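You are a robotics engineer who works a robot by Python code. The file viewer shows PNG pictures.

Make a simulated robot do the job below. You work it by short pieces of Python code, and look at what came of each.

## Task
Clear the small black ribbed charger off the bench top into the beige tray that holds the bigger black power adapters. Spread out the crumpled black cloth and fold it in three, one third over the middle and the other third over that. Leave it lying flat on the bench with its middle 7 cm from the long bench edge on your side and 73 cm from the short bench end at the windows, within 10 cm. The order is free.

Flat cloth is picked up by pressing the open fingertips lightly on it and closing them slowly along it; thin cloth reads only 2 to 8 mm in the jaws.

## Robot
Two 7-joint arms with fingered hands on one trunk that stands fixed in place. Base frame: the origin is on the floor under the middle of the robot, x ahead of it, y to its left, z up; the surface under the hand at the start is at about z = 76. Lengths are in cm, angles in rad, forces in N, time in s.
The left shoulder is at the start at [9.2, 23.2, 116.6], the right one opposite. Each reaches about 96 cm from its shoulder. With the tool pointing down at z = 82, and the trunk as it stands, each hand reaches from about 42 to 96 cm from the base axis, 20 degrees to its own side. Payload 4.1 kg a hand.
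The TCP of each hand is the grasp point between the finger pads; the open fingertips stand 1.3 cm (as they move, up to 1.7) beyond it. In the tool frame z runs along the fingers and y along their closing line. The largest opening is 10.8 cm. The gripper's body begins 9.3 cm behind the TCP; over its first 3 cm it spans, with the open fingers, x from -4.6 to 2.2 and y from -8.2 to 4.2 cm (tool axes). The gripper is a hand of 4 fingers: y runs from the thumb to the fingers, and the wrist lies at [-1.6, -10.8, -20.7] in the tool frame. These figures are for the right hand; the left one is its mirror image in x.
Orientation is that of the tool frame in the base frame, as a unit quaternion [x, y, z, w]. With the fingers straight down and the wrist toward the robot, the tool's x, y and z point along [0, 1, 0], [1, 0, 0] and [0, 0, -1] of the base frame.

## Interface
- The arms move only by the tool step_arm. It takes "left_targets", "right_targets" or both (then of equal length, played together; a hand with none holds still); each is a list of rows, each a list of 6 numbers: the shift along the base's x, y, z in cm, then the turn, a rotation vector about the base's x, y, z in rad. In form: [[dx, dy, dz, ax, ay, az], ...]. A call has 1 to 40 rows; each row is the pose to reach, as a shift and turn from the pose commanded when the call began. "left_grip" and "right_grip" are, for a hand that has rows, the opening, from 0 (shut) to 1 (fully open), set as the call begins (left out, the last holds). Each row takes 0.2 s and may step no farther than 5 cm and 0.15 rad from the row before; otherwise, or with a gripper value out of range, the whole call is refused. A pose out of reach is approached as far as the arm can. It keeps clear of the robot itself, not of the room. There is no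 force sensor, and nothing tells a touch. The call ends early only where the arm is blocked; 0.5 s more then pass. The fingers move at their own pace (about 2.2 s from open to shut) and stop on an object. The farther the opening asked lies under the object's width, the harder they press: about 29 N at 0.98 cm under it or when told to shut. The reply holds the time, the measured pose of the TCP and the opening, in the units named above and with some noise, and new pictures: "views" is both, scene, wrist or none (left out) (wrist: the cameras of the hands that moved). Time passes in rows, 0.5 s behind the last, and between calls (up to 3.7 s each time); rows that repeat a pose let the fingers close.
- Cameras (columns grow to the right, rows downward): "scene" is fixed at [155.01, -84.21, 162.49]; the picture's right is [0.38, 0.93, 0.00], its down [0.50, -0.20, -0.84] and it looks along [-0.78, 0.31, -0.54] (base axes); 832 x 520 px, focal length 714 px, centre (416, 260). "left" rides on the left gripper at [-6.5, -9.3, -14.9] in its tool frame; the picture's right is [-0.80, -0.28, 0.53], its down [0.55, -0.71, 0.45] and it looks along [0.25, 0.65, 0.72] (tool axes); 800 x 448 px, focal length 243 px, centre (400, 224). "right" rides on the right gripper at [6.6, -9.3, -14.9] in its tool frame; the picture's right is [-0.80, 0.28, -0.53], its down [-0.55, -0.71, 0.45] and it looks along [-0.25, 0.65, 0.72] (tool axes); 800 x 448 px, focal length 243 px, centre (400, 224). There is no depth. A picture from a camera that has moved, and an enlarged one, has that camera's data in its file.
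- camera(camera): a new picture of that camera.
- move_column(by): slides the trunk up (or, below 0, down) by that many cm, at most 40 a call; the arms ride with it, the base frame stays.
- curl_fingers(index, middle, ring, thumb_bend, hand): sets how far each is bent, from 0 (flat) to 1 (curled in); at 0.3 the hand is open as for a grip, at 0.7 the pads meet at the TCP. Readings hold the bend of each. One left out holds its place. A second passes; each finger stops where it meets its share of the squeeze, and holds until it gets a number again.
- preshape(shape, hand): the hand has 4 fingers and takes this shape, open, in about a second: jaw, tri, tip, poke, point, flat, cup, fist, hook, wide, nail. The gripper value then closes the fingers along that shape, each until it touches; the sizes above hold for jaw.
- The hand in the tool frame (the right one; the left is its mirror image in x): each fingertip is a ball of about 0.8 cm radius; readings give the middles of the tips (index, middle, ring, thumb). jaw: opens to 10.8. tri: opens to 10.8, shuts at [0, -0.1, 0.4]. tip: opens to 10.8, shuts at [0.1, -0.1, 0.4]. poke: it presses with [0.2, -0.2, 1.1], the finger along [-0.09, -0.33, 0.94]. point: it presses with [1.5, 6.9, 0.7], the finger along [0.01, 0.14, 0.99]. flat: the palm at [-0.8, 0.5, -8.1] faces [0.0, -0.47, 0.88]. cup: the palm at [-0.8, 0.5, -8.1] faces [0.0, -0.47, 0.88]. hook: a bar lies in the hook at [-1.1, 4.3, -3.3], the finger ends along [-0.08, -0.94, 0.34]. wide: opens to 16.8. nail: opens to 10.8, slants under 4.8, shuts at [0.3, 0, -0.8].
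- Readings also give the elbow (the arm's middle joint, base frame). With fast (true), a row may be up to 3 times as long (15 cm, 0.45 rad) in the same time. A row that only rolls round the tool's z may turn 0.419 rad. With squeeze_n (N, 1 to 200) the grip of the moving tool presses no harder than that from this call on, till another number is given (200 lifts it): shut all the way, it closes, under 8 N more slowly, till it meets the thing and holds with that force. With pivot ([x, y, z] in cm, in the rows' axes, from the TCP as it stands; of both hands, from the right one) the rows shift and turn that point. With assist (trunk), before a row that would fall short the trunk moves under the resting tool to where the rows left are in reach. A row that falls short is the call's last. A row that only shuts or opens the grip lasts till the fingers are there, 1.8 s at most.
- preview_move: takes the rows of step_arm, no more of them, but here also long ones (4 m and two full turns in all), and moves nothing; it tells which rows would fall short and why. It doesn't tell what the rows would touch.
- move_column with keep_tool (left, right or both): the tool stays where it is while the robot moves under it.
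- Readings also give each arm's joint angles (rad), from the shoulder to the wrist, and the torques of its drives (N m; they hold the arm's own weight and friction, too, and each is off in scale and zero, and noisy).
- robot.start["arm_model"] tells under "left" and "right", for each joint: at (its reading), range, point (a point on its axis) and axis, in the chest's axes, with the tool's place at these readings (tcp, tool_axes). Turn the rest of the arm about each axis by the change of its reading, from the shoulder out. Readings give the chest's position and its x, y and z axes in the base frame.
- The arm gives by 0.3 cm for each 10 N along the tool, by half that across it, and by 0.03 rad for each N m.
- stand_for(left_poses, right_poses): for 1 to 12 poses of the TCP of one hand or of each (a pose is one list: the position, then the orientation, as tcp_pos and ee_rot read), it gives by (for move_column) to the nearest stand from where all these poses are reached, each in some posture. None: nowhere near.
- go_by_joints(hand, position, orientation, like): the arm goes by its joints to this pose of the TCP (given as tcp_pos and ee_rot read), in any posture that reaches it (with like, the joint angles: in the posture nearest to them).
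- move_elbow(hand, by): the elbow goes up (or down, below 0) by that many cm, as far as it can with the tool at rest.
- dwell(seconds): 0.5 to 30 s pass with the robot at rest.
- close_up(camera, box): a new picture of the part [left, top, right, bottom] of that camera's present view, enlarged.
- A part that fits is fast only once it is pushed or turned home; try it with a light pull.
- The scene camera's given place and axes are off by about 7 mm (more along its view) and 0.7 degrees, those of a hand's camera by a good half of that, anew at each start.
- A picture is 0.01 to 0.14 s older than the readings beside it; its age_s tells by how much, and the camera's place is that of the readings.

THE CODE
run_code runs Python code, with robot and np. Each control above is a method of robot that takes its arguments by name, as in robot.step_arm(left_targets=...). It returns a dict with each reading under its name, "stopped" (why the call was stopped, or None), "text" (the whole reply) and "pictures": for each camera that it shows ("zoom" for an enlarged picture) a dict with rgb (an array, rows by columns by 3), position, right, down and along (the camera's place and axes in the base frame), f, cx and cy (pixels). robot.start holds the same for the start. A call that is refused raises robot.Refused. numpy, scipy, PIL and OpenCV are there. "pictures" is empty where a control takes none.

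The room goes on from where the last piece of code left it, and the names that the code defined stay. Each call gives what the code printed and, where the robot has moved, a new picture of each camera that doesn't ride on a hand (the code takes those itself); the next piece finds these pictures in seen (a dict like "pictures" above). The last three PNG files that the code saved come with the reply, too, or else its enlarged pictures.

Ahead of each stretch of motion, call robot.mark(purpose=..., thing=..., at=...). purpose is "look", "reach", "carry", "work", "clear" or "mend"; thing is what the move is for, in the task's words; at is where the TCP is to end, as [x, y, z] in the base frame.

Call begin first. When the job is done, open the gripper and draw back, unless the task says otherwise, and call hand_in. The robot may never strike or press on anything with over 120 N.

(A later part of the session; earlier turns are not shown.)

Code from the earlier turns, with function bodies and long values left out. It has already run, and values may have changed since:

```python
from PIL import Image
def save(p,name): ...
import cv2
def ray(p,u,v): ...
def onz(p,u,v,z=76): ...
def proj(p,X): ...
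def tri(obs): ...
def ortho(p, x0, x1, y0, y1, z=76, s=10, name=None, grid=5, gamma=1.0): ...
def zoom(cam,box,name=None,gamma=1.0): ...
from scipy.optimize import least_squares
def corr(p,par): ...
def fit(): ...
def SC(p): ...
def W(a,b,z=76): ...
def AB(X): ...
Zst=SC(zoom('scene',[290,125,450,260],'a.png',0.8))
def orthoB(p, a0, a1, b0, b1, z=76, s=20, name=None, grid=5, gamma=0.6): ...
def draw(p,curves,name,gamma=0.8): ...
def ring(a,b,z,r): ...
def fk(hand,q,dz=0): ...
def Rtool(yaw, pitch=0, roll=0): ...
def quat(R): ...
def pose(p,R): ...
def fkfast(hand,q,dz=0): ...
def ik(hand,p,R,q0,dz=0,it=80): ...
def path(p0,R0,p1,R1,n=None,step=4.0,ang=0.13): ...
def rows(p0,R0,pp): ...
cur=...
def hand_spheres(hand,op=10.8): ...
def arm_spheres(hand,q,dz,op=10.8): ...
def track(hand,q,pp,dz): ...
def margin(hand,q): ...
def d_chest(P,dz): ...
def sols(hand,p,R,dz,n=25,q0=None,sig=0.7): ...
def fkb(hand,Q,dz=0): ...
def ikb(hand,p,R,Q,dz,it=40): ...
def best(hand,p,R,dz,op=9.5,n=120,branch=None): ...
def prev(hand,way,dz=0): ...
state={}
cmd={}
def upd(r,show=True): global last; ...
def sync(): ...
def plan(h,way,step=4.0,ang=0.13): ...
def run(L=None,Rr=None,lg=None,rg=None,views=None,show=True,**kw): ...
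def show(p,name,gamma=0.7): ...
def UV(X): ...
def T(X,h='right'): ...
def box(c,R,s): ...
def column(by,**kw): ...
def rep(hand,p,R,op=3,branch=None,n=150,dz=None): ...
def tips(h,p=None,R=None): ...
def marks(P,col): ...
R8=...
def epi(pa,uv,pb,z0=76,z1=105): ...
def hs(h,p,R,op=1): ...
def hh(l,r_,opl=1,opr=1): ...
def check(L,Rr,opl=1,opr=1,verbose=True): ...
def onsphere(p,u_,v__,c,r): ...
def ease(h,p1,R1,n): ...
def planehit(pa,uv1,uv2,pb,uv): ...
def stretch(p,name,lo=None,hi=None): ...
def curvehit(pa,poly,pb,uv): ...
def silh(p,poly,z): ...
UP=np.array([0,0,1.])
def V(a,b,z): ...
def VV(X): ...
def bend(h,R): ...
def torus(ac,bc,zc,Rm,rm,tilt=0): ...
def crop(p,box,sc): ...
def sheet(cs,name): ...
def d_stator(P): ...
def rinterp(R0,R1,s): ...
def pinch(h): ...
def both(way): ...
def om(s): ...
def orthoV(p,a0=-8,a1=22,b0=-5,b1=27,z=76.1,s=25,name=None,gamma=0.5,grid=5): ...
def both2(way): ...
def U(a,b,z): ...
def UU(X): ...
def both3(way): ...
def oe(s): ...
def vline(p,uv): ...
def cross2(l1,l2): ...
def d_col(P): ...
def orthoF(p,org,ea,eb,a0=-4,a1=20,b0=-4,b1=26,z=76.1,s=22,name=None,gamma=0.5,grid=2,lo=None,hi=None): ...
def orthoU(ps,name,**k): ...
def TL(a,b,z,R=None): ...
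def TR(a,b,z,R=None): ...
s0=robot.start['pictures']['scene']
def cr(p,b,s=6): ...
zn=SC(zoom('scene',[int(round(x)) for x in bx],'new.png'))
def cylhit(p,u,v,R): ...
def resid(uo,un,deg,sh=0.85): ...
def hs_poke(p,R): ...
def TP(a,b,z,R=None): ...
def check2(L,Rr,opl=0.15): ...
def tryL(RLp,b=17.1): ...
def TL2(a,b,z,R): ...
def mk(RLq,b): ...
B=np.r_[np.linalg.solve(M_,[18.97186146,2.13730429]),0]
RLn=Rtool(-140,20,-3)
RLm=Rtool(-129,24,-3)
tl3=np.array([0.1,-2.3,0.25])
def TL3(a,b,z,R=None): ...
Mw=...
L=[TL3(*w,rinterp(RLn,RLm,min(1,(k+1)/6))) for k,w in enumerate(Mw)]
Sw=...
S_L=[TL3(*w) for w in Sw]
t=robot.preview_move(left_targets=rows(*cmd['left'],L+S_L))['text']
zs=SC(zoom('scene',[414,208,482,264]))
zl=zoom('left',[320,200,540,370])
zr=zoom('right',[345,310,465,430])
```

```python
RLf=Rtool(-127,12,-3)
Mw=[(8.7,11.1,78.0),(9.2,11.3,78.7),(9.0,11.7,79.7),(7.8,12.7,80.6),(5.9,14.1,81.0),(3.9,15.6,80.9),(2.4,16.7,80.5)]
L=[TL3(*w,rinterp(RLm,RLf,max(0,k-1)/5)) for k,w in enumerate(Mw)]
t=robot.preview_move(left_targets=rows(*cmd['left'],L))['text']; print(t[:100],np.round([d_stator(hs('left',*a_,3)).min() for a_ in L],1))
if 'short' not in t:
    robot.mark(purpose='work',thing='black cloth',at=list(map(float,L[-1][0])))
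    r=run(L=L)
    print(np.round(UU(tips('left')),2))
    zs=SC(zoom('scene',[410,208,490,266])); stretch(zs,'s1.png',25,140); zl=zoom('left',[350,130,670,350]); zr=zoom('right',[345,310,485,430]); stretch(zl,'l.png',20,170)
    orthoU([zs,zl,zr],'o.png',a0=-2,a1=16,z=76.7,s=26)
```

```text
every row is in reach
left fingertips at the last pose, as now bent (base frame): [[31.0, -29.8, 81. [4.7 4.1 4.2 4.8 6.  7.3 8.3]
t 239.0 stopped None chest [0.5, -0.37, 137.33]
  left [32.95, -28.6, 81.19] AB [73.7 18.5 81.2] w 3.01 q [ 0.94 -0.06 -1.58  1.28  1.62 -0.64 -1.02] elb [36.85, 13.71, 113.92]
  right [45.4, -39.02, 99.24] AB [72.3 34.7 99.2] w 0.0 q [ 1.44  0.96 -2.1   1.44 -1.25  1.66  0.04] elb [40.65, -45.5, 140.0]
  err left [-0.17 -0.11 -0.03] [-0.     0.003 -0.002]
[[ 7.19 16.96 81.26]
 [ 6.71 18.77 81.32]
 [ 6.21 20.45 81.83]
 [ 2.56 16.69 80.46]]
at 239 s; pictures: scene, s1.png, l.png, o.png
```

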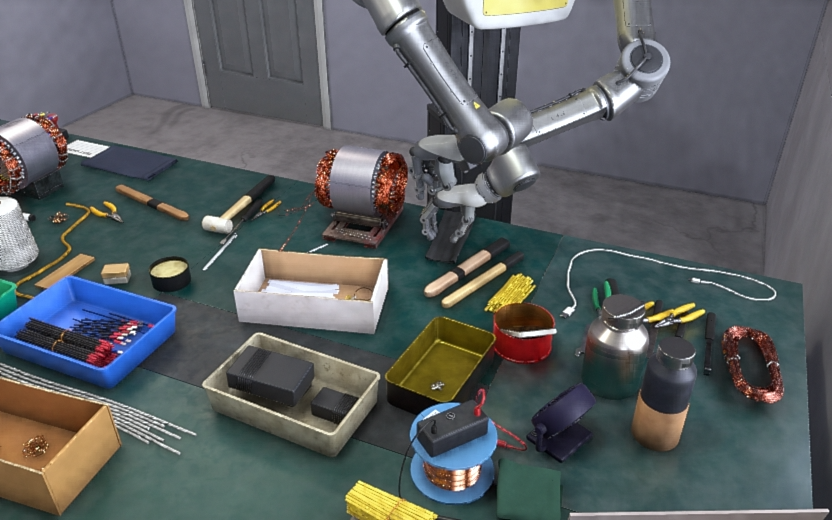

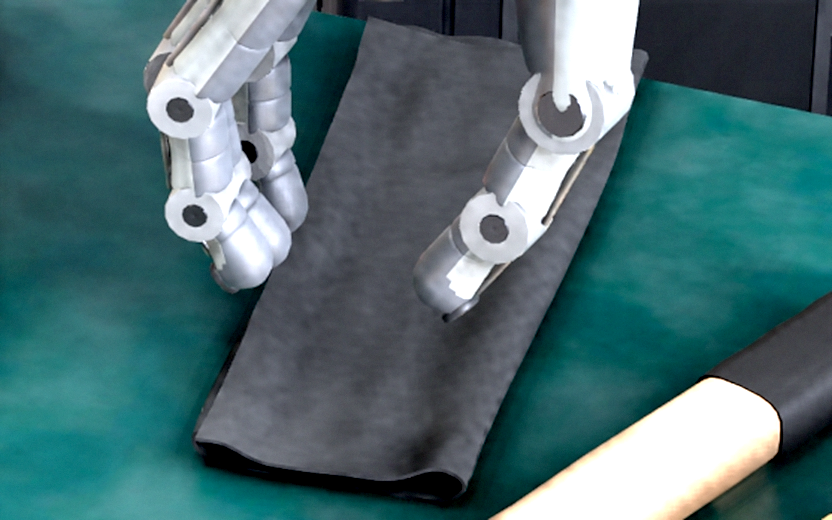

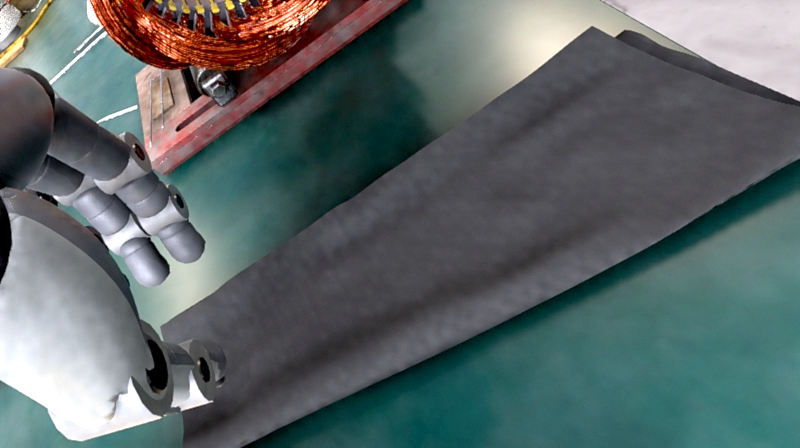

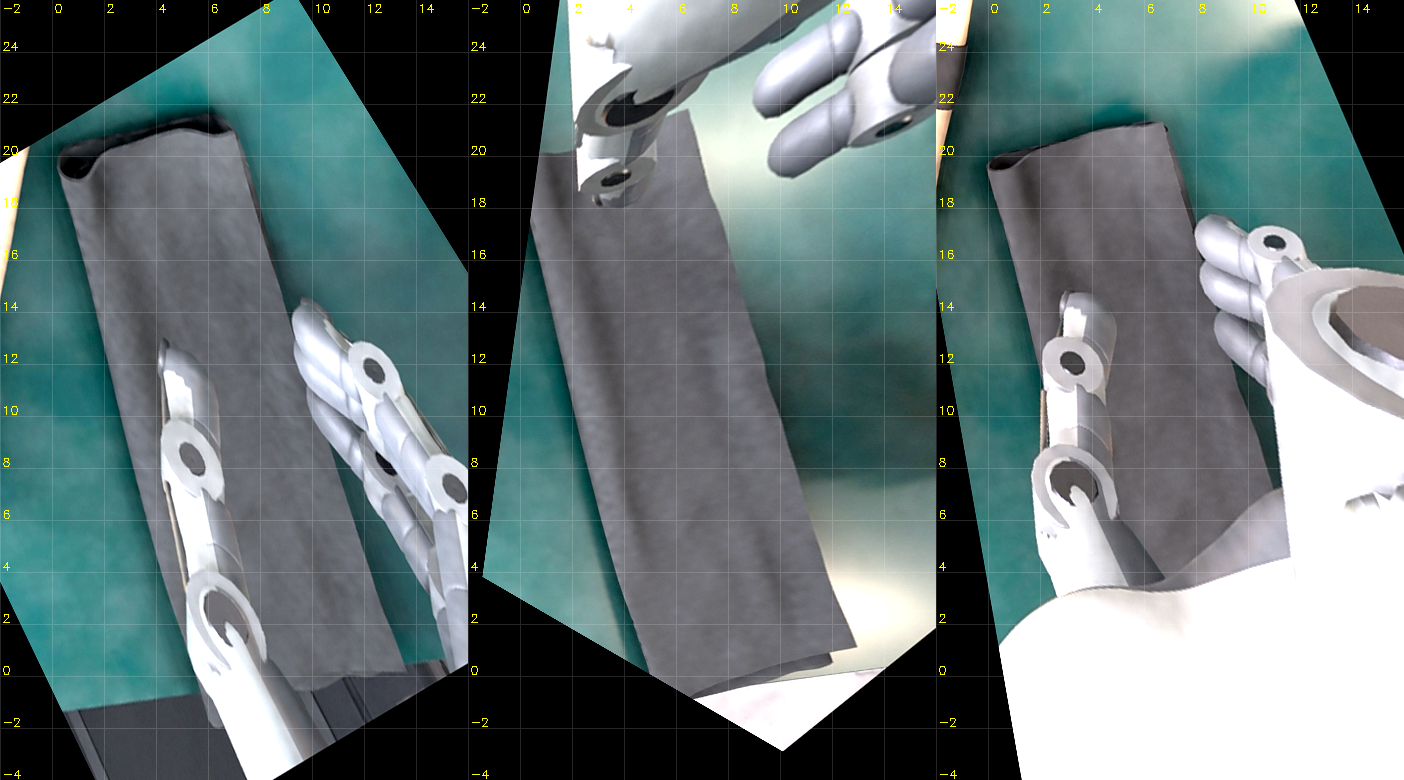

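```python
p_,R_=cmd['left']; pe=U(1,-6,95); Re=Rtool(-138,6,0)
L=[]
for s_,u_ in ((0.02,0.12),(0.08,0.28),(0.18,0.45),(0.31,0.6),(0.46,0.73),(0.61,0.83),(0.75,0.91),(0.87,0.96),(0.96,0.99),(1,1)):
    q_=p_+(pe-p_)*s_; q_[2]=p_[2]+(pe[2]-p_[2])*u_; L.append((q_,rinterp(R_,Re,s_)))
ok=check2(L,[cmd['right']],10.8); print(np.round([d_stator(hs('left',*a_,10.8)).min() for a_ in L],1))
if ok:
    robot.mark(purpose='clear',thing='black cloth',at=list(map(float,pe)))
    r=run(L=L,lg=1.0)
    print('right hand to stator',d_stator(hs('right',*cur['right'],24)).min(),'to left',hh(cur['left'],cur['right'],10.8,24))
    robot.mark(purpose='clear',thing='black cloth',at=list(map(float,cur['right'][0])))
    r=robot.preshape(shape='jaw',hand='right'); upd(r,True)
    zs=SC(zoom('scene',[410,205,495,270])); stretch(zs,'s1.png',25,140)
    Image.fromarray(np.asarray(robot.camera(camera='left')['pictures']['left']['rgb']).astype('uint8')).save('l.png')
    Image.fromarray(np.asarray(robot.camera(camera='right')['pictures']['right']['rgb']).astype('uint8')).save('r.png')
```

```text
gap [10.8 10.7 11.8 14.2 17.1 20.4 23.5 26.  27.9 28.8]
statR [21.5 21.5 21.5 21.5 21.5 21.5 21.5 21.5 21.5 21.5]
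statL [ 6.9  7.3  8.2  9.3 10.6 12.  13.7 15.4 16.8 17.5]
lowest other [100. 100. 100. 100. 100. 100. 100. 100. 100. 100.]
['every row is in reach']
[ 5.7  6.1  7.   8.1  9.3 10.7 12.4 14.2 15.7 16.4]
t 241.5 stopped None chest [0.52, -0.19, 137.27]
  left [22.05, -7.97, 94.9] AB [66.8 -3.8 94.9] w 10.84 q [ 1.07  0.45 -1.73  2.3   1.14 -0.77 -0.39] elb [42.56, 31.83, 121.35]
  right [45.39, -38.99, 99.26] AB [72.3 34.6 99.3] w 0.0 q [ 1.44  0.97 -2.1   1.44 -1.25  1.66  0.04] elb [40.37, -45.71, 139.95]
  err left [ 0.04 -0.12 -0.1 ] [ 0.001 -0.006 -0.002]
right hand to stator 15.510907292628934 to left 28.61791005520142
t 242.4 stopped None chest [0.54, -0.24, 137.27]
  left [22.05, -7.95, 94.92] AB [66.8 -3.8 94.9] w 10.84 q [ 1.08  0.45 -1.73  2.3   1.14 -0.77 -0.39] elb [42.55, 31.84, 121.26]
  right [45.39, -39.02, 99.24] AB [72.3 34.7 99.2] w 10.15 q [ 1.44  0.97 -2.1   1.44 -1.25  1.66  0.04] elb [40.37, -45.71, 139.95]
at 242 s; pictures: scene, s1.png, l.png, r.png
```

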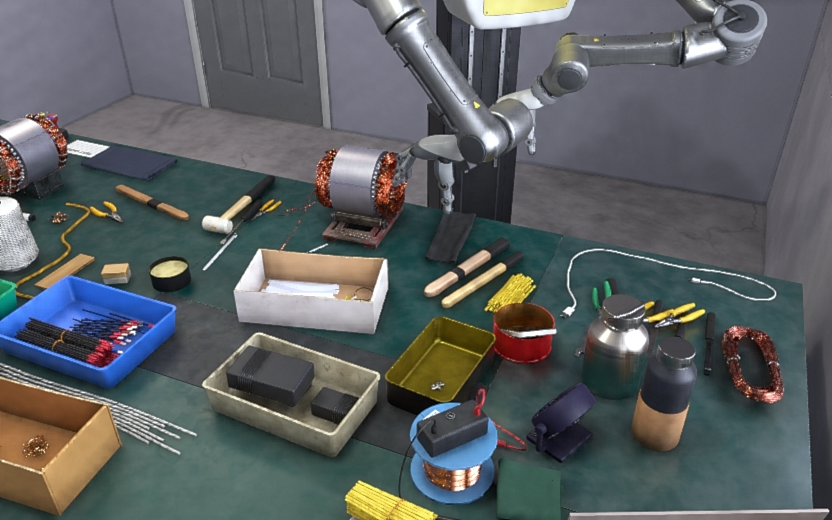

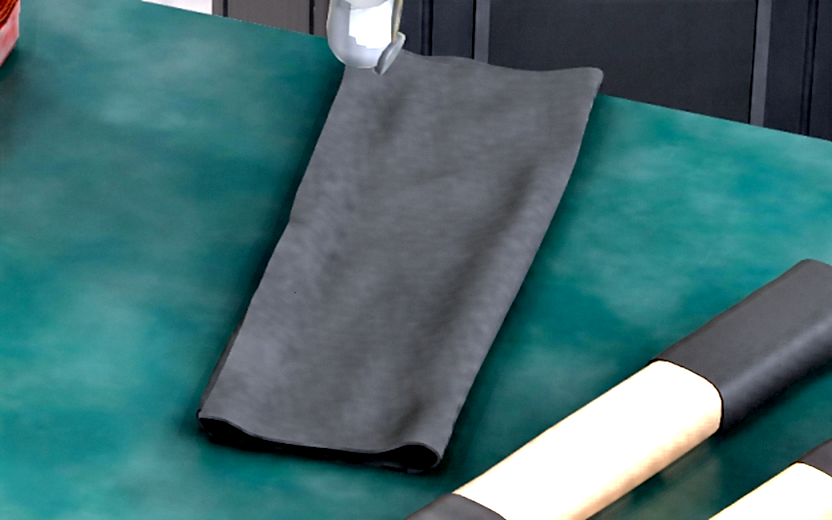

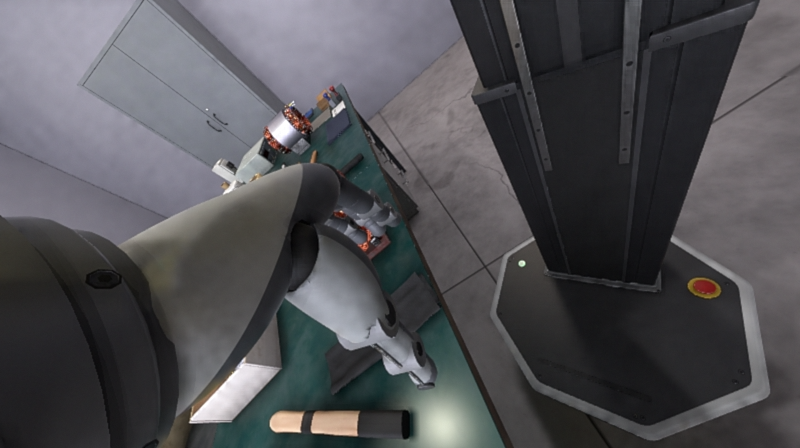

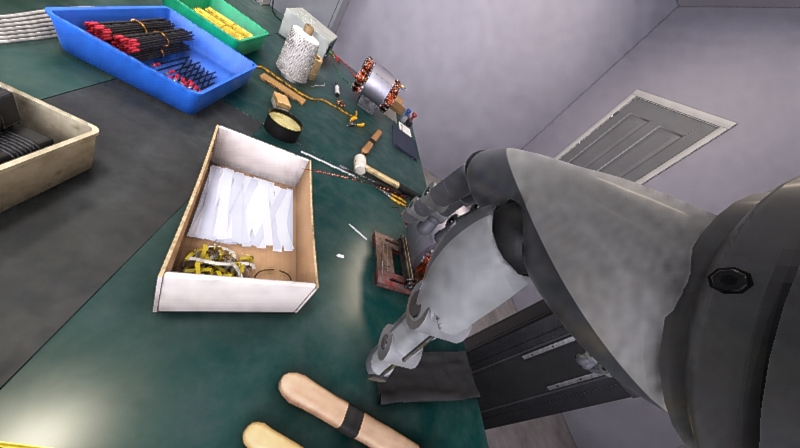

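```python
cs=np.array([AB(onz(zs,*uv,76.6)) for uv in ((198,418),(443,455),(602,73),(350,50))]); print(np.round(cs,1),'middle',np.round(cs.mean(0),1),'off',np.round(np.hypot(*(cs.mean(0)[:2]-[73,7])),1))
print('sides',np.round([np.linalg.norm(cs[i]-cs[(i+1)%4]) for i in range(4)],1))
now=robot.camera(camera='scene')['pictures']['scene']
a_=np.asarray(s0['rgb']).astype(float); b_=np.asarray(now['rgb']).astype(float)
d_=np.abs(cv2.GaussianBlur(a_,(0,0),0.8)-cv2.GaussianBlur(b_*a_.mean()/b_.mean(),(0,0),0.8)).max(2)
Image.fromarray(np.hstack([a_.astype('uint8'),np.repeat(np.clip(d_*4,0,255).astype('uint8')[...,None],3,2)])).save('diff.png')
z6=SC(zoom('scene',[420,246,462,272])); stretch(z6,'s1.png',15,110)
zn2=SC(zoom('scene',[262,125,478,260]))
zt=zoom('scene',[195,320,395,460])
Image.fromarray(np.hstack([np.asarray(zn2['rgb']).astype('uint8'),np.asarray(zt['rgb']).astype('uint8')])).save('two.png')
```

```text
[[76.5 21.9 76.6]
 [69.6 21.  76.6]
 [72.5 -0.6 76.6]
 [80.   1.  76.6]] middle [74.7 10.8 76.6] off 4.2
sides [ 6.9 21.8  7.7 21.2]
at 242 s; pictures: diff.png, s1.png, two.png
```

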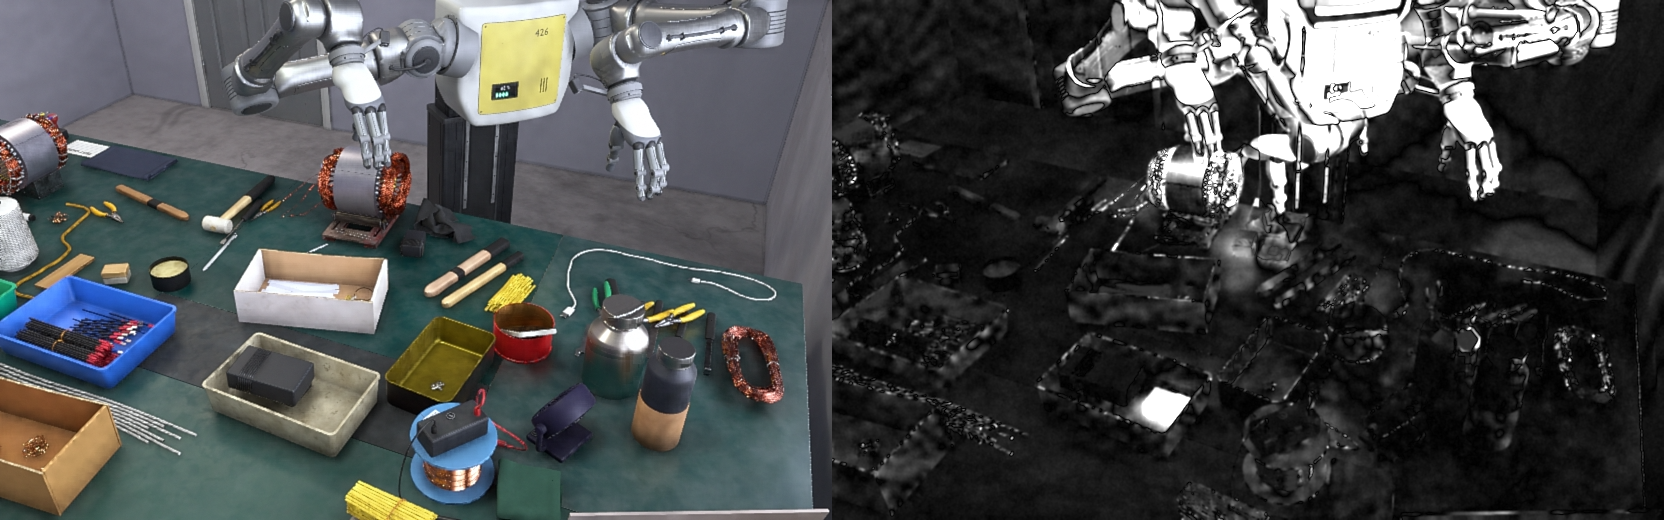

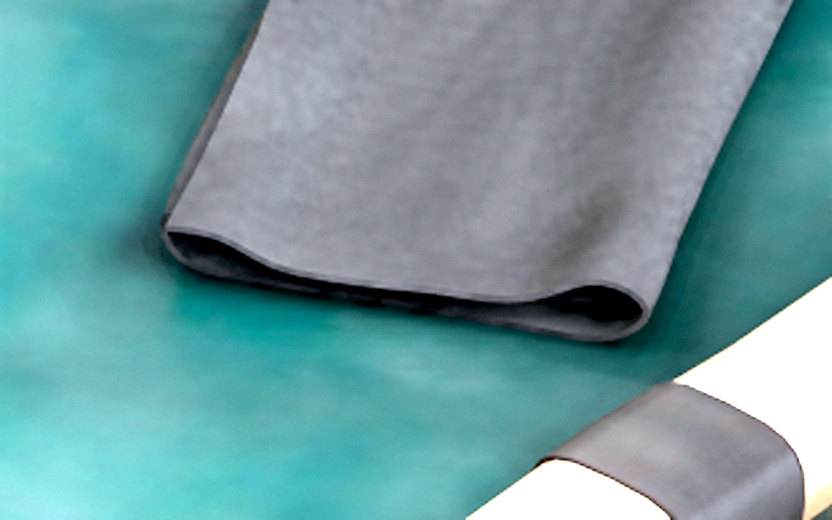

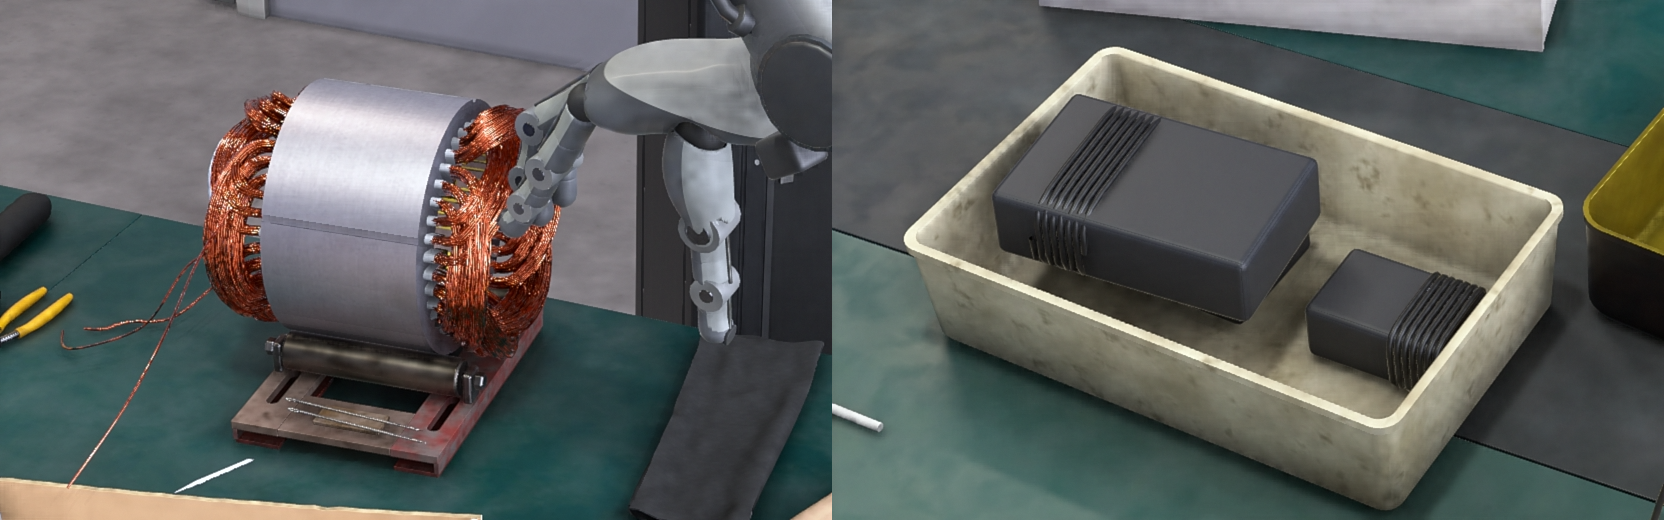

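```python
def core_curves(b0=11.7,z0=86.3,R_=8.3,sk=0.08,e0=-5.3,e1=4.3):
    c=W(96,b0,z0); u=W(97,b0+sk,z0)-c; u/=np.linalg.norm(u); eb=np.cross(UP,u); eb*=np.sign(eb@B)
    th=np.linspace(0,2*np.pi,73)[:,None]
    return [c+u*e+R_*(np.cos(th)*eb+np.sin(th)*UP) for e in (e0,e1)]
def over(p,curves,box,s):
    im=np.asarray(p['rgb']).astype('uint8')[box[1]:box[3],box[0]:box[2]]
    im=np.ascontiguousarray(cv2.resize((255*(im/255.)**0.75).astype('uint8'),None,fx=s,fy=s,interpolation=cv2.INTER_CUBIC))
    for cv_ in curves:
        for uv in (proj(p,cv_)-box[:2])*s: cv2.circle(im,(int(uv[0]),int(uv[1])),1,(0,255,255),-1)
    return im
i1=over(R8,core_curves(),[120,50,350,270],3.5); i2=over(zn,core_curves(e0=-4.5,e1=5.1),[200,60,580,380],770/320)
Image.fromarray(np.hstack([i1[:770],i2[:770]])).save('fit.png')
print(np.round(AB(np.array(R8['position'])),1))
```

```text
[ 74.   24.3 117.1]
at 242 s; pictures: fit.png
```

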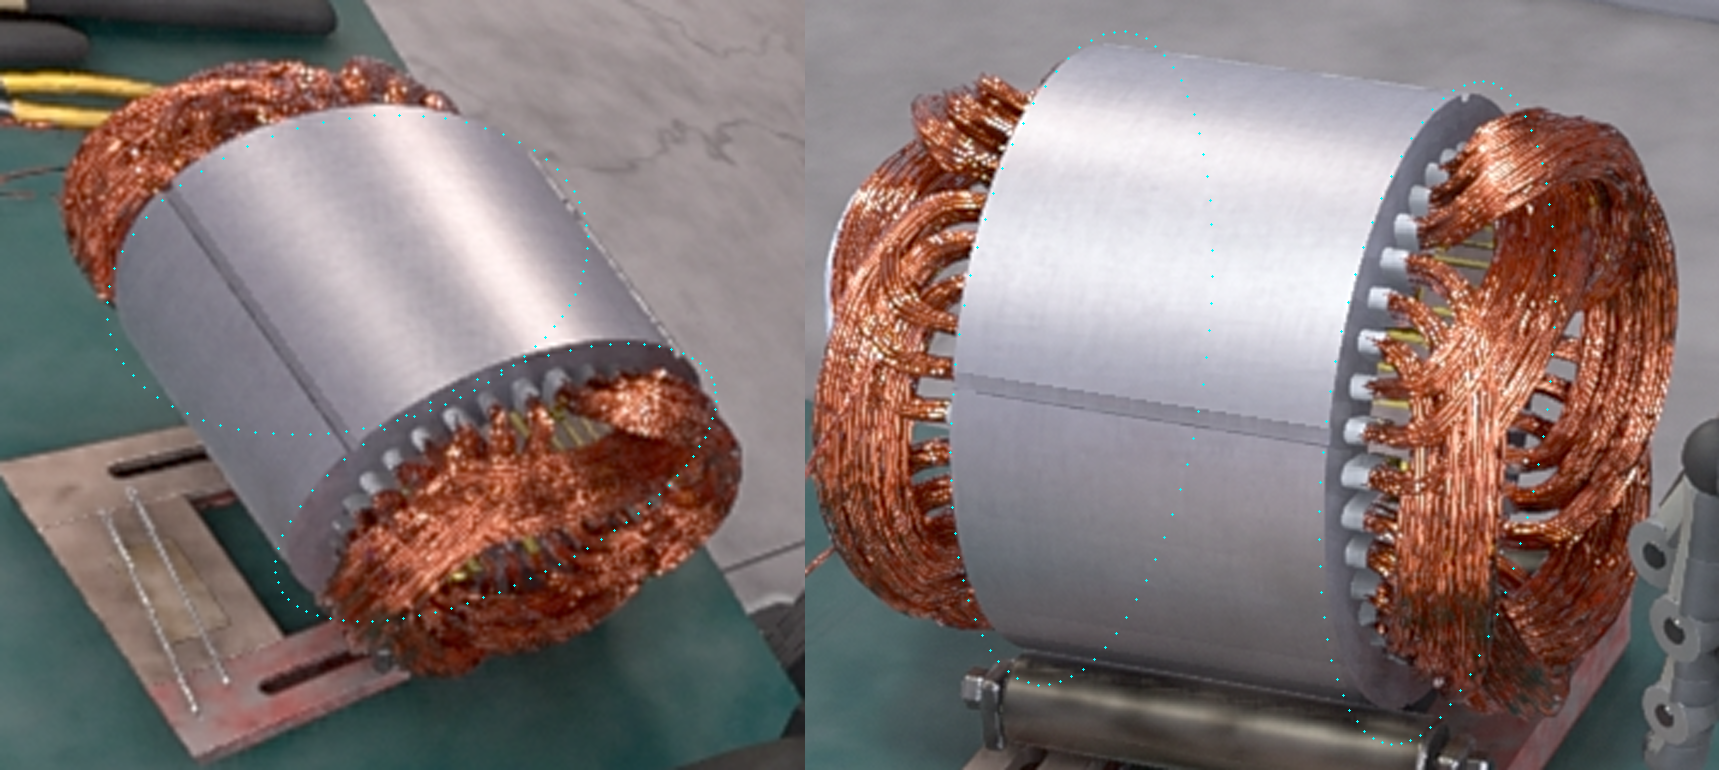

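```python
f1=np.array([(118,250),(140,218),(170,190),(230,147),(300,118),(380,104),(450,110),(500,128)])/3.5+[120,50]
n1=np.array([(285,545),(310,495),(350,455),(420,405),(500,367),(580,343),(640,340),(680,355),(300,585)])/3.5+[120,50]
sc_=770/320
f2=(np.array([(1100,45),(1040,90),(1000,170),(970,270),(953,380),(955,500),(975,590),(1010,645)])-[805,0])/sc_+[200,60]
n2=(np.array([(1470,95),(1420,130),(1380,200),(1345,320),(1326,440),(1328,570),(1350,665),(1390,708),(1500,110)])-[805,0])/sc_+[200,60]
def circ(b0,z0,R_,sk,e):
    c=W(96,b0,z0); u=W(97,b0+sk,z0)-c; u/=np.linalg.norm(u); eb=np.cross(UP,u); eb*=np.sign(eb@B); th=np.linspace(0,2*np.pi,1441)[:,None]
    return c+u*e+R_*(np.cos(th)*eb+np.sin(th)*UP)
def res(x):
    b0,z0,R_,sk,e0,e1,sh,du,dv=x; o=[]
    for p,pts,e,s_,off in ((R8,n1,e0,0.16,[du,dv]),(R8,f1,e1,0.16,[du,dv]),(zn,n2,e0+sh,0.065,[0,0]),(zn,f2,e1+sh,0.065,[0,0])):
        uv=proj(p,circ(b0,z0,R_,sk,e))+off; o+=list(np.linalg.norm(uv[None]-pts[:,None],axis=2).min(1)*s_)
    return np.r_[o,(sh-0.8)*1,du*0.05,dv*0.05]
s_=least_squares(res,[11.7,86.4,7.9,0.08,-5.3,4.3,0.8,0,0],diff_step=1e-3); print(np.round(s_.x,2),np.sqrt(np.mean(s_.fun**2)))
b0,z0,Rc,sk,e0,e1,sh=s_.x[:7]
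c0=W(96,b0,z0); ax=W(97,b0+sk,z0)-c0; ax/=np.linalg.norm(ax)
print('top',z0+Rc,'core from',96+e0+sh,'to',96+e1+sh)
print('old',cylhit(Zst,283,172,Rc),cylhit(Zst,438,194,Rc),'new',cylhit(zn,262,220,Rc),cylhit(zn,417,241,Rc))
print(resid((75,300),(70,487),-21.5))
```

```text
[11.92 86.68  7.76  0.09 -5.37  4.38  0.86 -0.74 -2.77] 0.09207409762209734
top 94.44347725607446 core from 91.49172005790192 to 101.23975283499108
old (np.float64(4.34), np.float64(41.2)) (np.float64(-5.26), np.float64(41.5)) new (np.float64(5.2), np.float64(19.5)) (np.float64(-4.44), np.float64(20.5))
(np.float64(0.19), [100.3, 41.7, 83.8], np.float64(29.4))
at 242 s; pictures: none, as the robot has not moved
```

```python
r=robot.camera(camera='right'); 
tf=np.array([0.0,6.15,0.4]); eb=np.cross(UP,ax); eb*=np.sign(eb@B)
def TF(db,z,R): return (c0+ax*(-0.2)+eb*db+UP*(z-z0)-R@tf,R)
def dcyl(H):
    v=H[:,:3]-c0; e=v@ax; rad=np.linalg.norm(v-e[:,None]*ax,axis=1); da=np.maximum(np.abs(e-0.35)-9.3,0)
    return np.hypot(da,np.maximum(rad-8.2,0))-H[:,3]
for yaw,pit in ((160,18),(150,20),(175,18),(160,25)):
    Rs=Rtool(yaw,pit,0); p1=TF(2.0,98.0,Rs)[0]
    P1_=ease('right',p1+[0,0,1.5],Rs,12)+[TF(1.6,97.6,Rs),TF(1.45,96.4,Rs),TF(1.45,95.5,Rs)]
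    P2_=[TF(d,94.7,Rs) for d in (1.45,0.5,-0.5,-1.45)]
    t=robot.preview_move(right_targets=rows(*cmd['right'],P1_+P2_))['text']
    print(yaw,pit,t.split('\n')[0][:150]); print(np.round([dcyl(hs('right',*a_,10.8)[[i for i in range(29) if i not in (0,5,10)]]).min() for a_ in P1_+P2_],1), np.round(min(hh(cmd['left'],a_,10.8,10.8) for a_ in P1_+P2_),1))
```

```text
160 18 every row is in reach
[17.9 16.9 15.3 13.3 11.2  9.4  8.1  7.2  6.6  6.3  6.1  6.1  4.1  2.9
  2.   1.2  1.2  1.2  1.2] 20.1
150 20 every row is in reach
[17.9 16.9 15.2 13.3 11.2  9.5  8.2  7.3  6.7  6.3  6.2  6.1  4.2  3.
  2.1  1.3  1.2  1.2  1.2] 20.4
175 18 every row is in reach
[17.9 16.9 15.3 13.3 11.2  9.4  8.   7.1  6.5  6.2  5.8  5.6  4.1  2.9
  2.   1.2  1.2  0.9  0. ] 18.8
160 25 every row is in reach
[17.9 16.9 15.3 13.3 11.3  9.5  8.2  7.2  6.6  6.2  5.9  5.6  4.1  2.9
  2.   1.2  1.1  1.1  0.4] 20.2
at 242 s; pictures: scene
```

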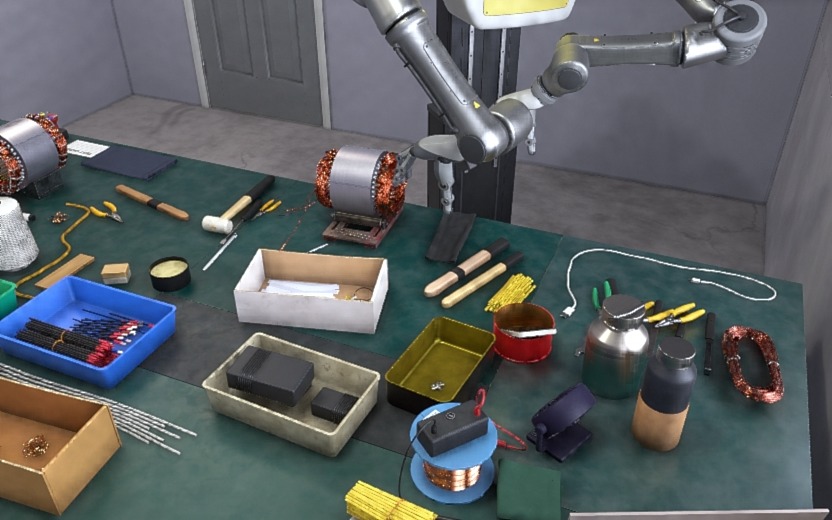

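```python
Rs=Rtool(152,16,0); p1=TF(2.0,98.0,Rs)[0]
P1_=ease('right',p1+[0,0,1.5],Rs,14)+[TF(1.6,97.8,Rs),TF(1.45,96.6,Rs),TF(1.45,95.8,Rs),TF(1.45,95.4,Rs)]
t=robot.preview_move(right_targets=rows(*cmd['right'],P1_))['text']; print(t[:60])
if 'short' not in t:
    robot.mark(purpose='mend',thing='stator',at=list(map(float,P1_[-1][0])))
    r=run(Rr=P1_)
    v=tips('right')-c0; e_=v@ax; print('tips axial',np.round(e_,2),'db',np.round(v@eb,2),'radial',np.round(np.linalg.norm(v-e_[:,None]*ax,axis=1),2),state['right_joint torques'])
    zq=SC(zoom('scene',[262,125,478,260],'s.png')); zr=zoom('right',[300,150,540,330],'r.png',0.8)
```

```text
every row is in reach
right fingertips at the last pose, as 
t 246.6 stopped None chest [0.28, -0.32, 137.54]
  left [22.03, -7.95, 94.92] AB [66.8 -3.8 94.9] w 10.84 q [ 1.07  0.45 -1.73  2.3   1.15 -0.76 -0.4 ] elb [42.14, 31.74, 121.64]
  right [18.96, -43.08, 94.48] AB [93.8 18.8 94.5] w 10.71 q [ 1.01  1.54 -2.13  1.82 -0.94  1.14  0.4 ] elb [20.63, -60.1, 140.16]
  err right [-0.14  0.24  0.39] [ 0.004  0.003 -0.001]
tips axial [ 0.48 -1.19 -2.95 -3.45] db [ 1.47  0.91  0.72 12.57] radial [ 9.26  9.11  9.55 13.87] [8.94, 9.87, 4.55, 1.09, 0.72, 0.86, 0.03]
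at 247 s; pictures: scene, s.png, r.png
```

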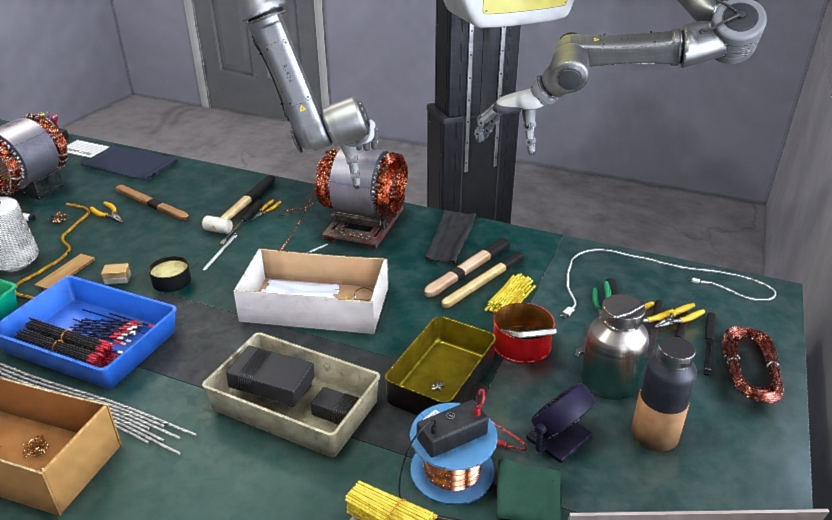

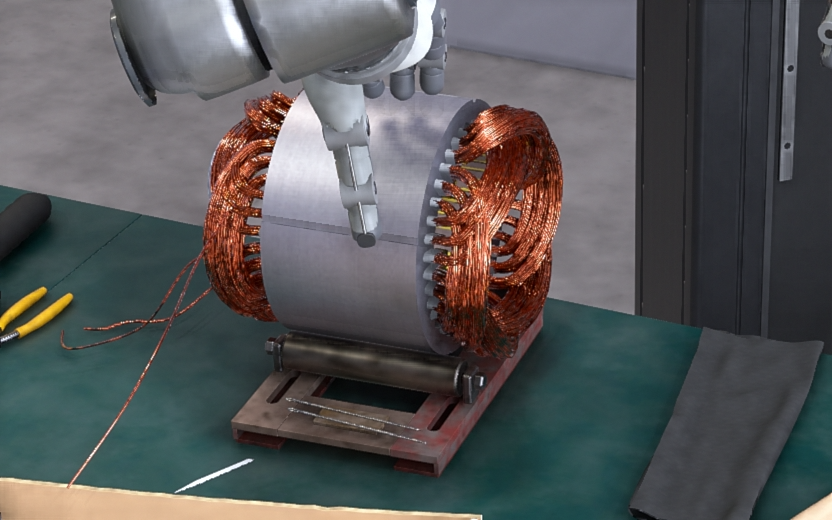

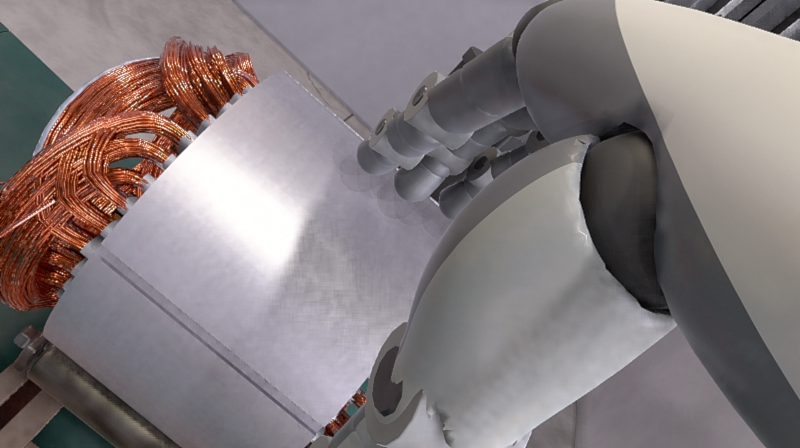

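```python
def rep_():
    v=tips('right')-c0; e_=v@ax; print('db',np.round(v@eb,2),'radial',np.round(np.linalg.norm(v-e_[:,None]*ax,axis=1),2),state['right_joint torques'])
robot.mark(purpose='mend',thing='stator',at=list(map(float,TF(-0.1,94.6,Rs)[0])))
r=run(Rr=[TF(1.45,95.0,Rs),TF(1.45,94.7,Rs),TF(1.45,94.5,Rs)]); rep_()
r=run(Rr=[TF(d,z_,Rs) for d,z_ in ((1.3,94.5),(1.05,94.52),(0.75,94.55),(0.45,94.57),(0.15,94.58),(-0.1,94.58))]); rep_()
zq=SC(zoom('scene',[262,125,478,260],'s.png'))
```

```text
t 247.4 stopped None chest [0.3, -0.3, 137.55]
  left [22.06, -7.94, 94.92] AB [66.8 -3.8 94.9] w 10.84 q [ 1.07  0.45 -1.73  2.3   1.15 -0.76 -0.4 ] elb [42.14, 31.74, 121.64]
  right [19.06, -43.08, 93.43] AB [93.8 18.9 93.4] w 10.71 q [ 0.99  1.52 -2.13  1.8  -0.93  1.13  0.39] elb [20.81, -60.05, 139.33]
  err right [-0.04  0.24  0.24] [ 0.004  0.004 -0.002]
db [ 1.54  1.01  0.8  12.64] radial [ 8.24  8.14  8.51 13.53] [7.59, 9.53, 4.06, 1.09, 0.37, 0.69, 0.0]
t 248.8 stopped None chest [0.27, -0.31, 137.54]
  left [22.03, -7.94, 94.92] AB [66.8 -3.8 94.9] w 10.84 q [ 1.07  0.45 -1.73  2.3   1.15 -0.76 -0.4 ] elb [42.14, 31.74, 121.64]
  right [17.73, -42.32, 93.57] AB [94.2 17.4 93.6] w 10.49 q [ 0.98  1.53 -2.13  1.84 -0.96  1.09  0.42] elb [20.9, -60.33, 139.38]
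  err right [-0.18 -0.    0.3 ] [ 0.003  0.002 -0.   ]
db [ 0.04 -0.35 -0.71 11.14] radial [ 8.23  8.18  8.63 12.2 ] [7.83, 9.89, 3.95, 1.76, 0.56, 0.9, 0.01]
at 249 s; pictures: scene, s.png
```

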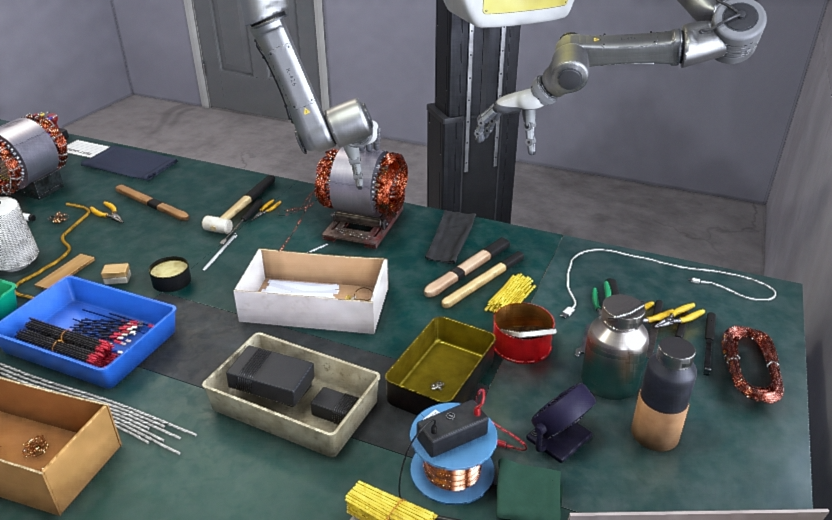

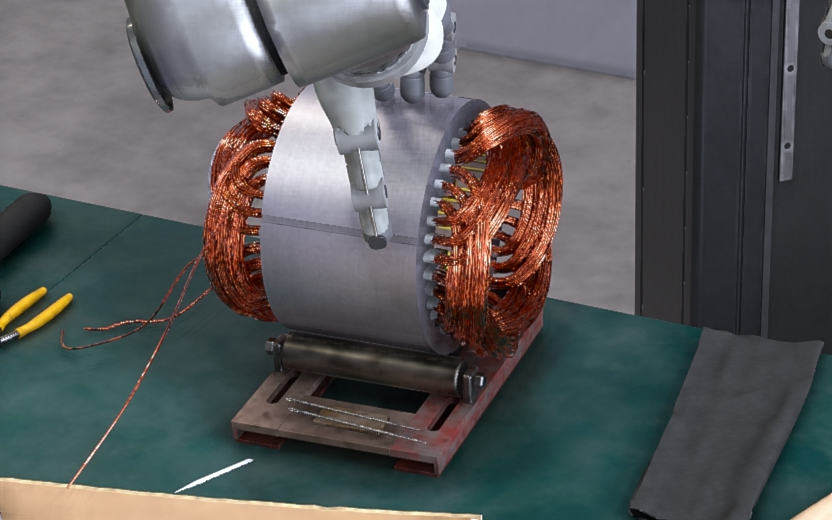

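```python
zr=zoom('right',[370,180,470,250],'r.png',1.0)
zq=SC(zoom('scene',[350,135,390,165],'s.png'))
```

```text
at 249 s; pictures: r.png, s.png
```

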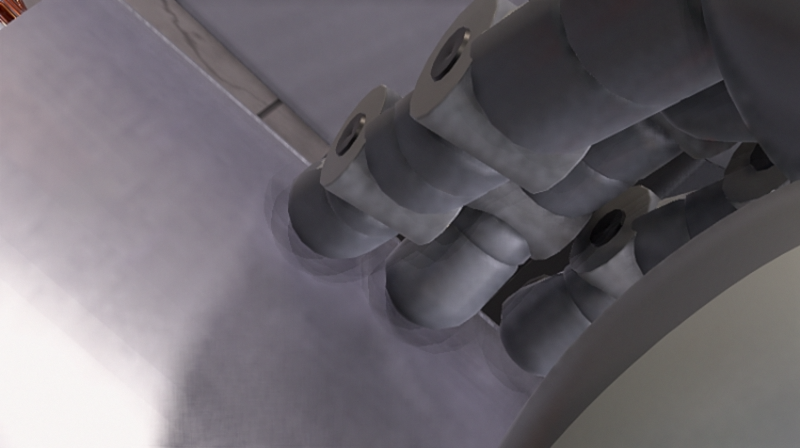

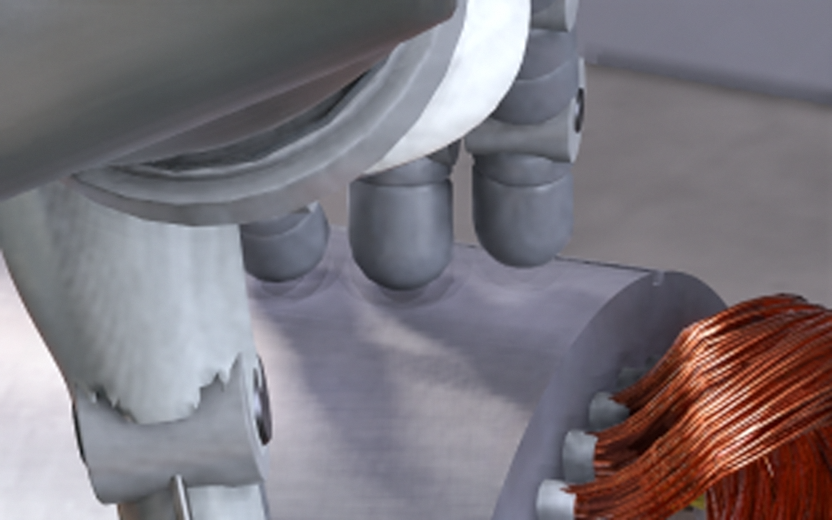

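```python
r=run(Rr=[TF(-0.1,94.4,Rs),TF(-0.1,94.25,Rs)]); rep_()
r=run(Rr=[TF(d,z_,Rs) for d,z_ in ((-0.25,94.24),(-0.5,94.22),(-0.8,94.19),(-1.1,94.15))]); rep_()
zq=SC(zoom('scene',[262,125,478,260],'s.png'))
```

```text
t 249.4 stopped None chest [0.29, -0.27, 137.55]
  left [22.05, -7.92, 94.92] AB [66.8 -3.8 94.9] w 10.84 q [ 1.07  0.45 -1.73  2.3   1.15 -0.76 -0.4 ] elb [42.14, 31.74, 121.64]
  right [17.71, -42.18, 93.51] AB [94.1 17.3 93.5] w 10.5 q [ 0.98  1.52 -2.13  1.83 -0.95  1.1   0.42] elb [20.7, -60.34, 139.07]
  err right [-0.2   0.14  0.57] [ 0.006  0.007 -0.002]
db [-0.06 -0.66 -0.8  11.02] radial [ 8.2   8.28  8.62 12.06] [7.06, 9.39, 3.87, 0.55, 0.04, 0.12, -0.06]
t 250.7 stopped None chest [0.28, -0.28, 137.54]
  left [22.03, -7.93, 94.91] AB [66.8 -3.8 94.9] w 10.84 q [ 1.07  0.45 -1.73  2.3   1.15 -0.76 -0.4 ] elb [42.14, 31.74, 121.64]
  right [16.92, -41.51, 93.43] AB [94.2 16.3 93.4] w 10.39 q [ 0.97  1.52 -2.13  1.85 -0.96  1.08  0.43] elb [20.71, -60.27, 139.01]
  err right [-0.23  0.17  0.59] [ 0.01   0.014 -0.001]
db [-1.15 -1.58 -1.83  9.97] radial [ 8.32  8.3   8.74 11.05] [6.96, 9.92, 3.78, 1.26, 0.19, -0.08, -0.06]
at 251 s; pictures: scene, s.png
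```

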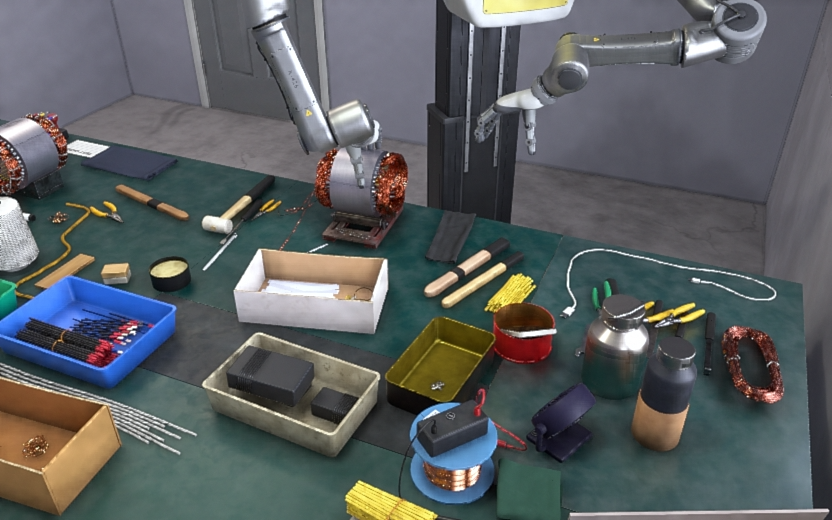

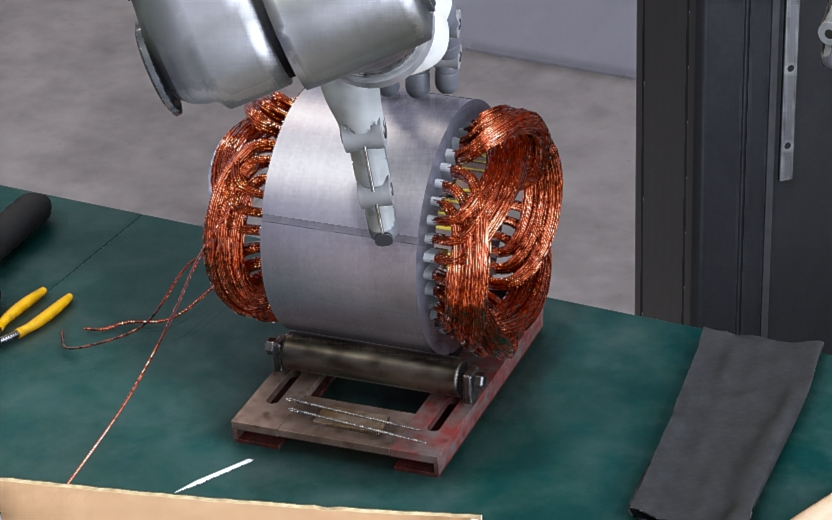

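```python
p_=cmd['right'][0]; pe=W(88,30,104); P1_=[]
for s_,u_ in ((0,0.08),(0.02,0.24),(0.1,0.45),(0.25,0.64),(0.45,0.79),(0.66,0.9),(0.84,0.96),(0.96,0.99),(1,1)):
    q_=p_+(pe-p_)*s_; q_[2]=p_[2]+(pe[2]-p_[2])*u_; P1_.append((q_,Rs))
t=robot.preview_move(right_targets=rows(*cmd['right'],P1_))['text']; print(t[:60],np.round([dcyl(hs('right',*a_,10.8)).min() for a_ in P1_],1))
if 'short' not in t:
    robot.mark(purpose='clear',thing='stator',at=list(map(float,pe)))
    r=run(Rr=P1_)
    zq=SC(zoom('scene',[262,125,478,260],'s.png'))
    zs=SC(zoom('scene',[410,205,495,270])); stretch(zs,'s1.png',25,140)
```

```text
every row is in reach
right fingertips at the last pose, as  [-0.5  1.2  3.5  5.8  8.  10.1 11.8 12.9 13.3]
t 253.5 stopped None chest [0.3, -0.32, 137.54]
  left [22.01, -7.94, 94.93] AB [66.8 -3.9 94.9] w 10.84 q [ 1.07  0.45 -1.73  2.3   1.15 -0.76 -0.4 ] elb [42.14, 31.74, 121.64]
  right [30.96, -46.66, 104.31] AB [ 87.9  29.9 104.3] w 10.35 q [ 1.19  1.57 -1.97  1.64 -0.86  1.54  0.42] elb [21.52, -59.7, 143.6]
  err right [-0.03  0.18  0.31] [0.004 0.003 0.   ]
at 253 s; pictures: scene, s.png, s1.png
```

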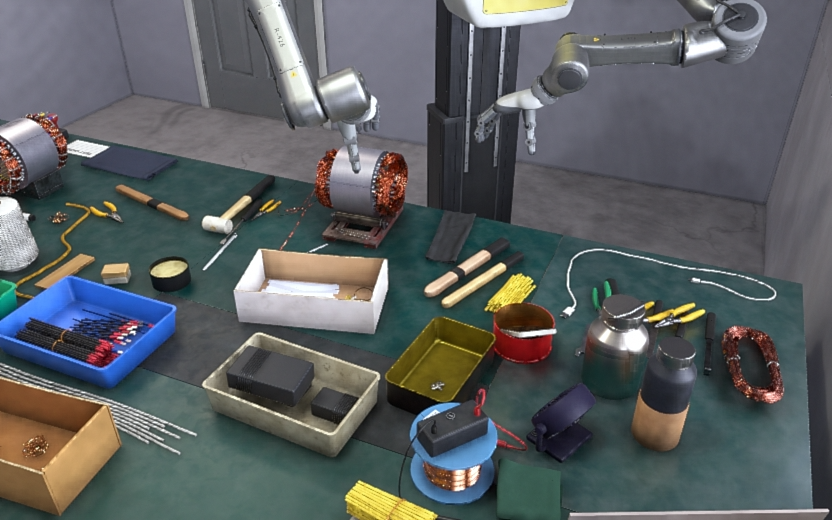

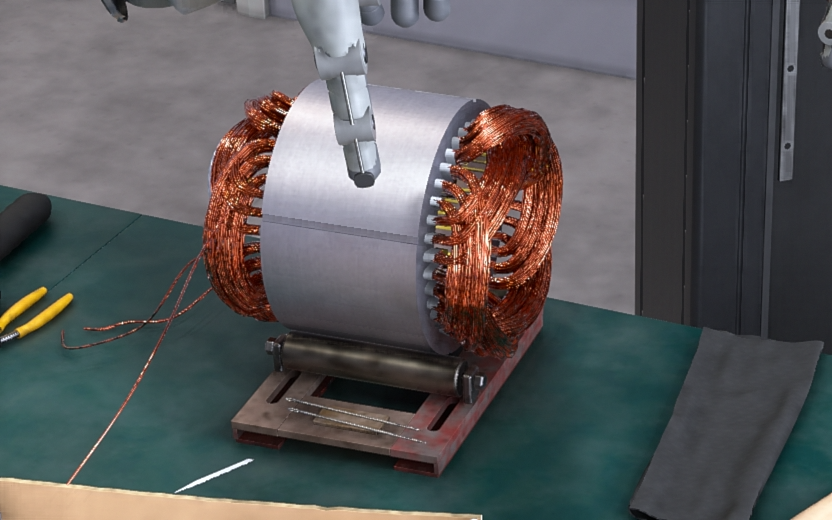

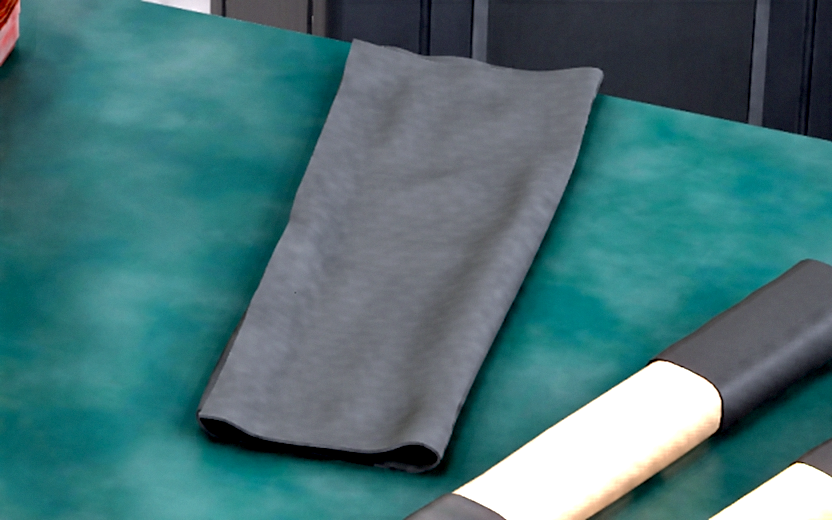

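Request:
hand_in()

```text
Handed in.
```

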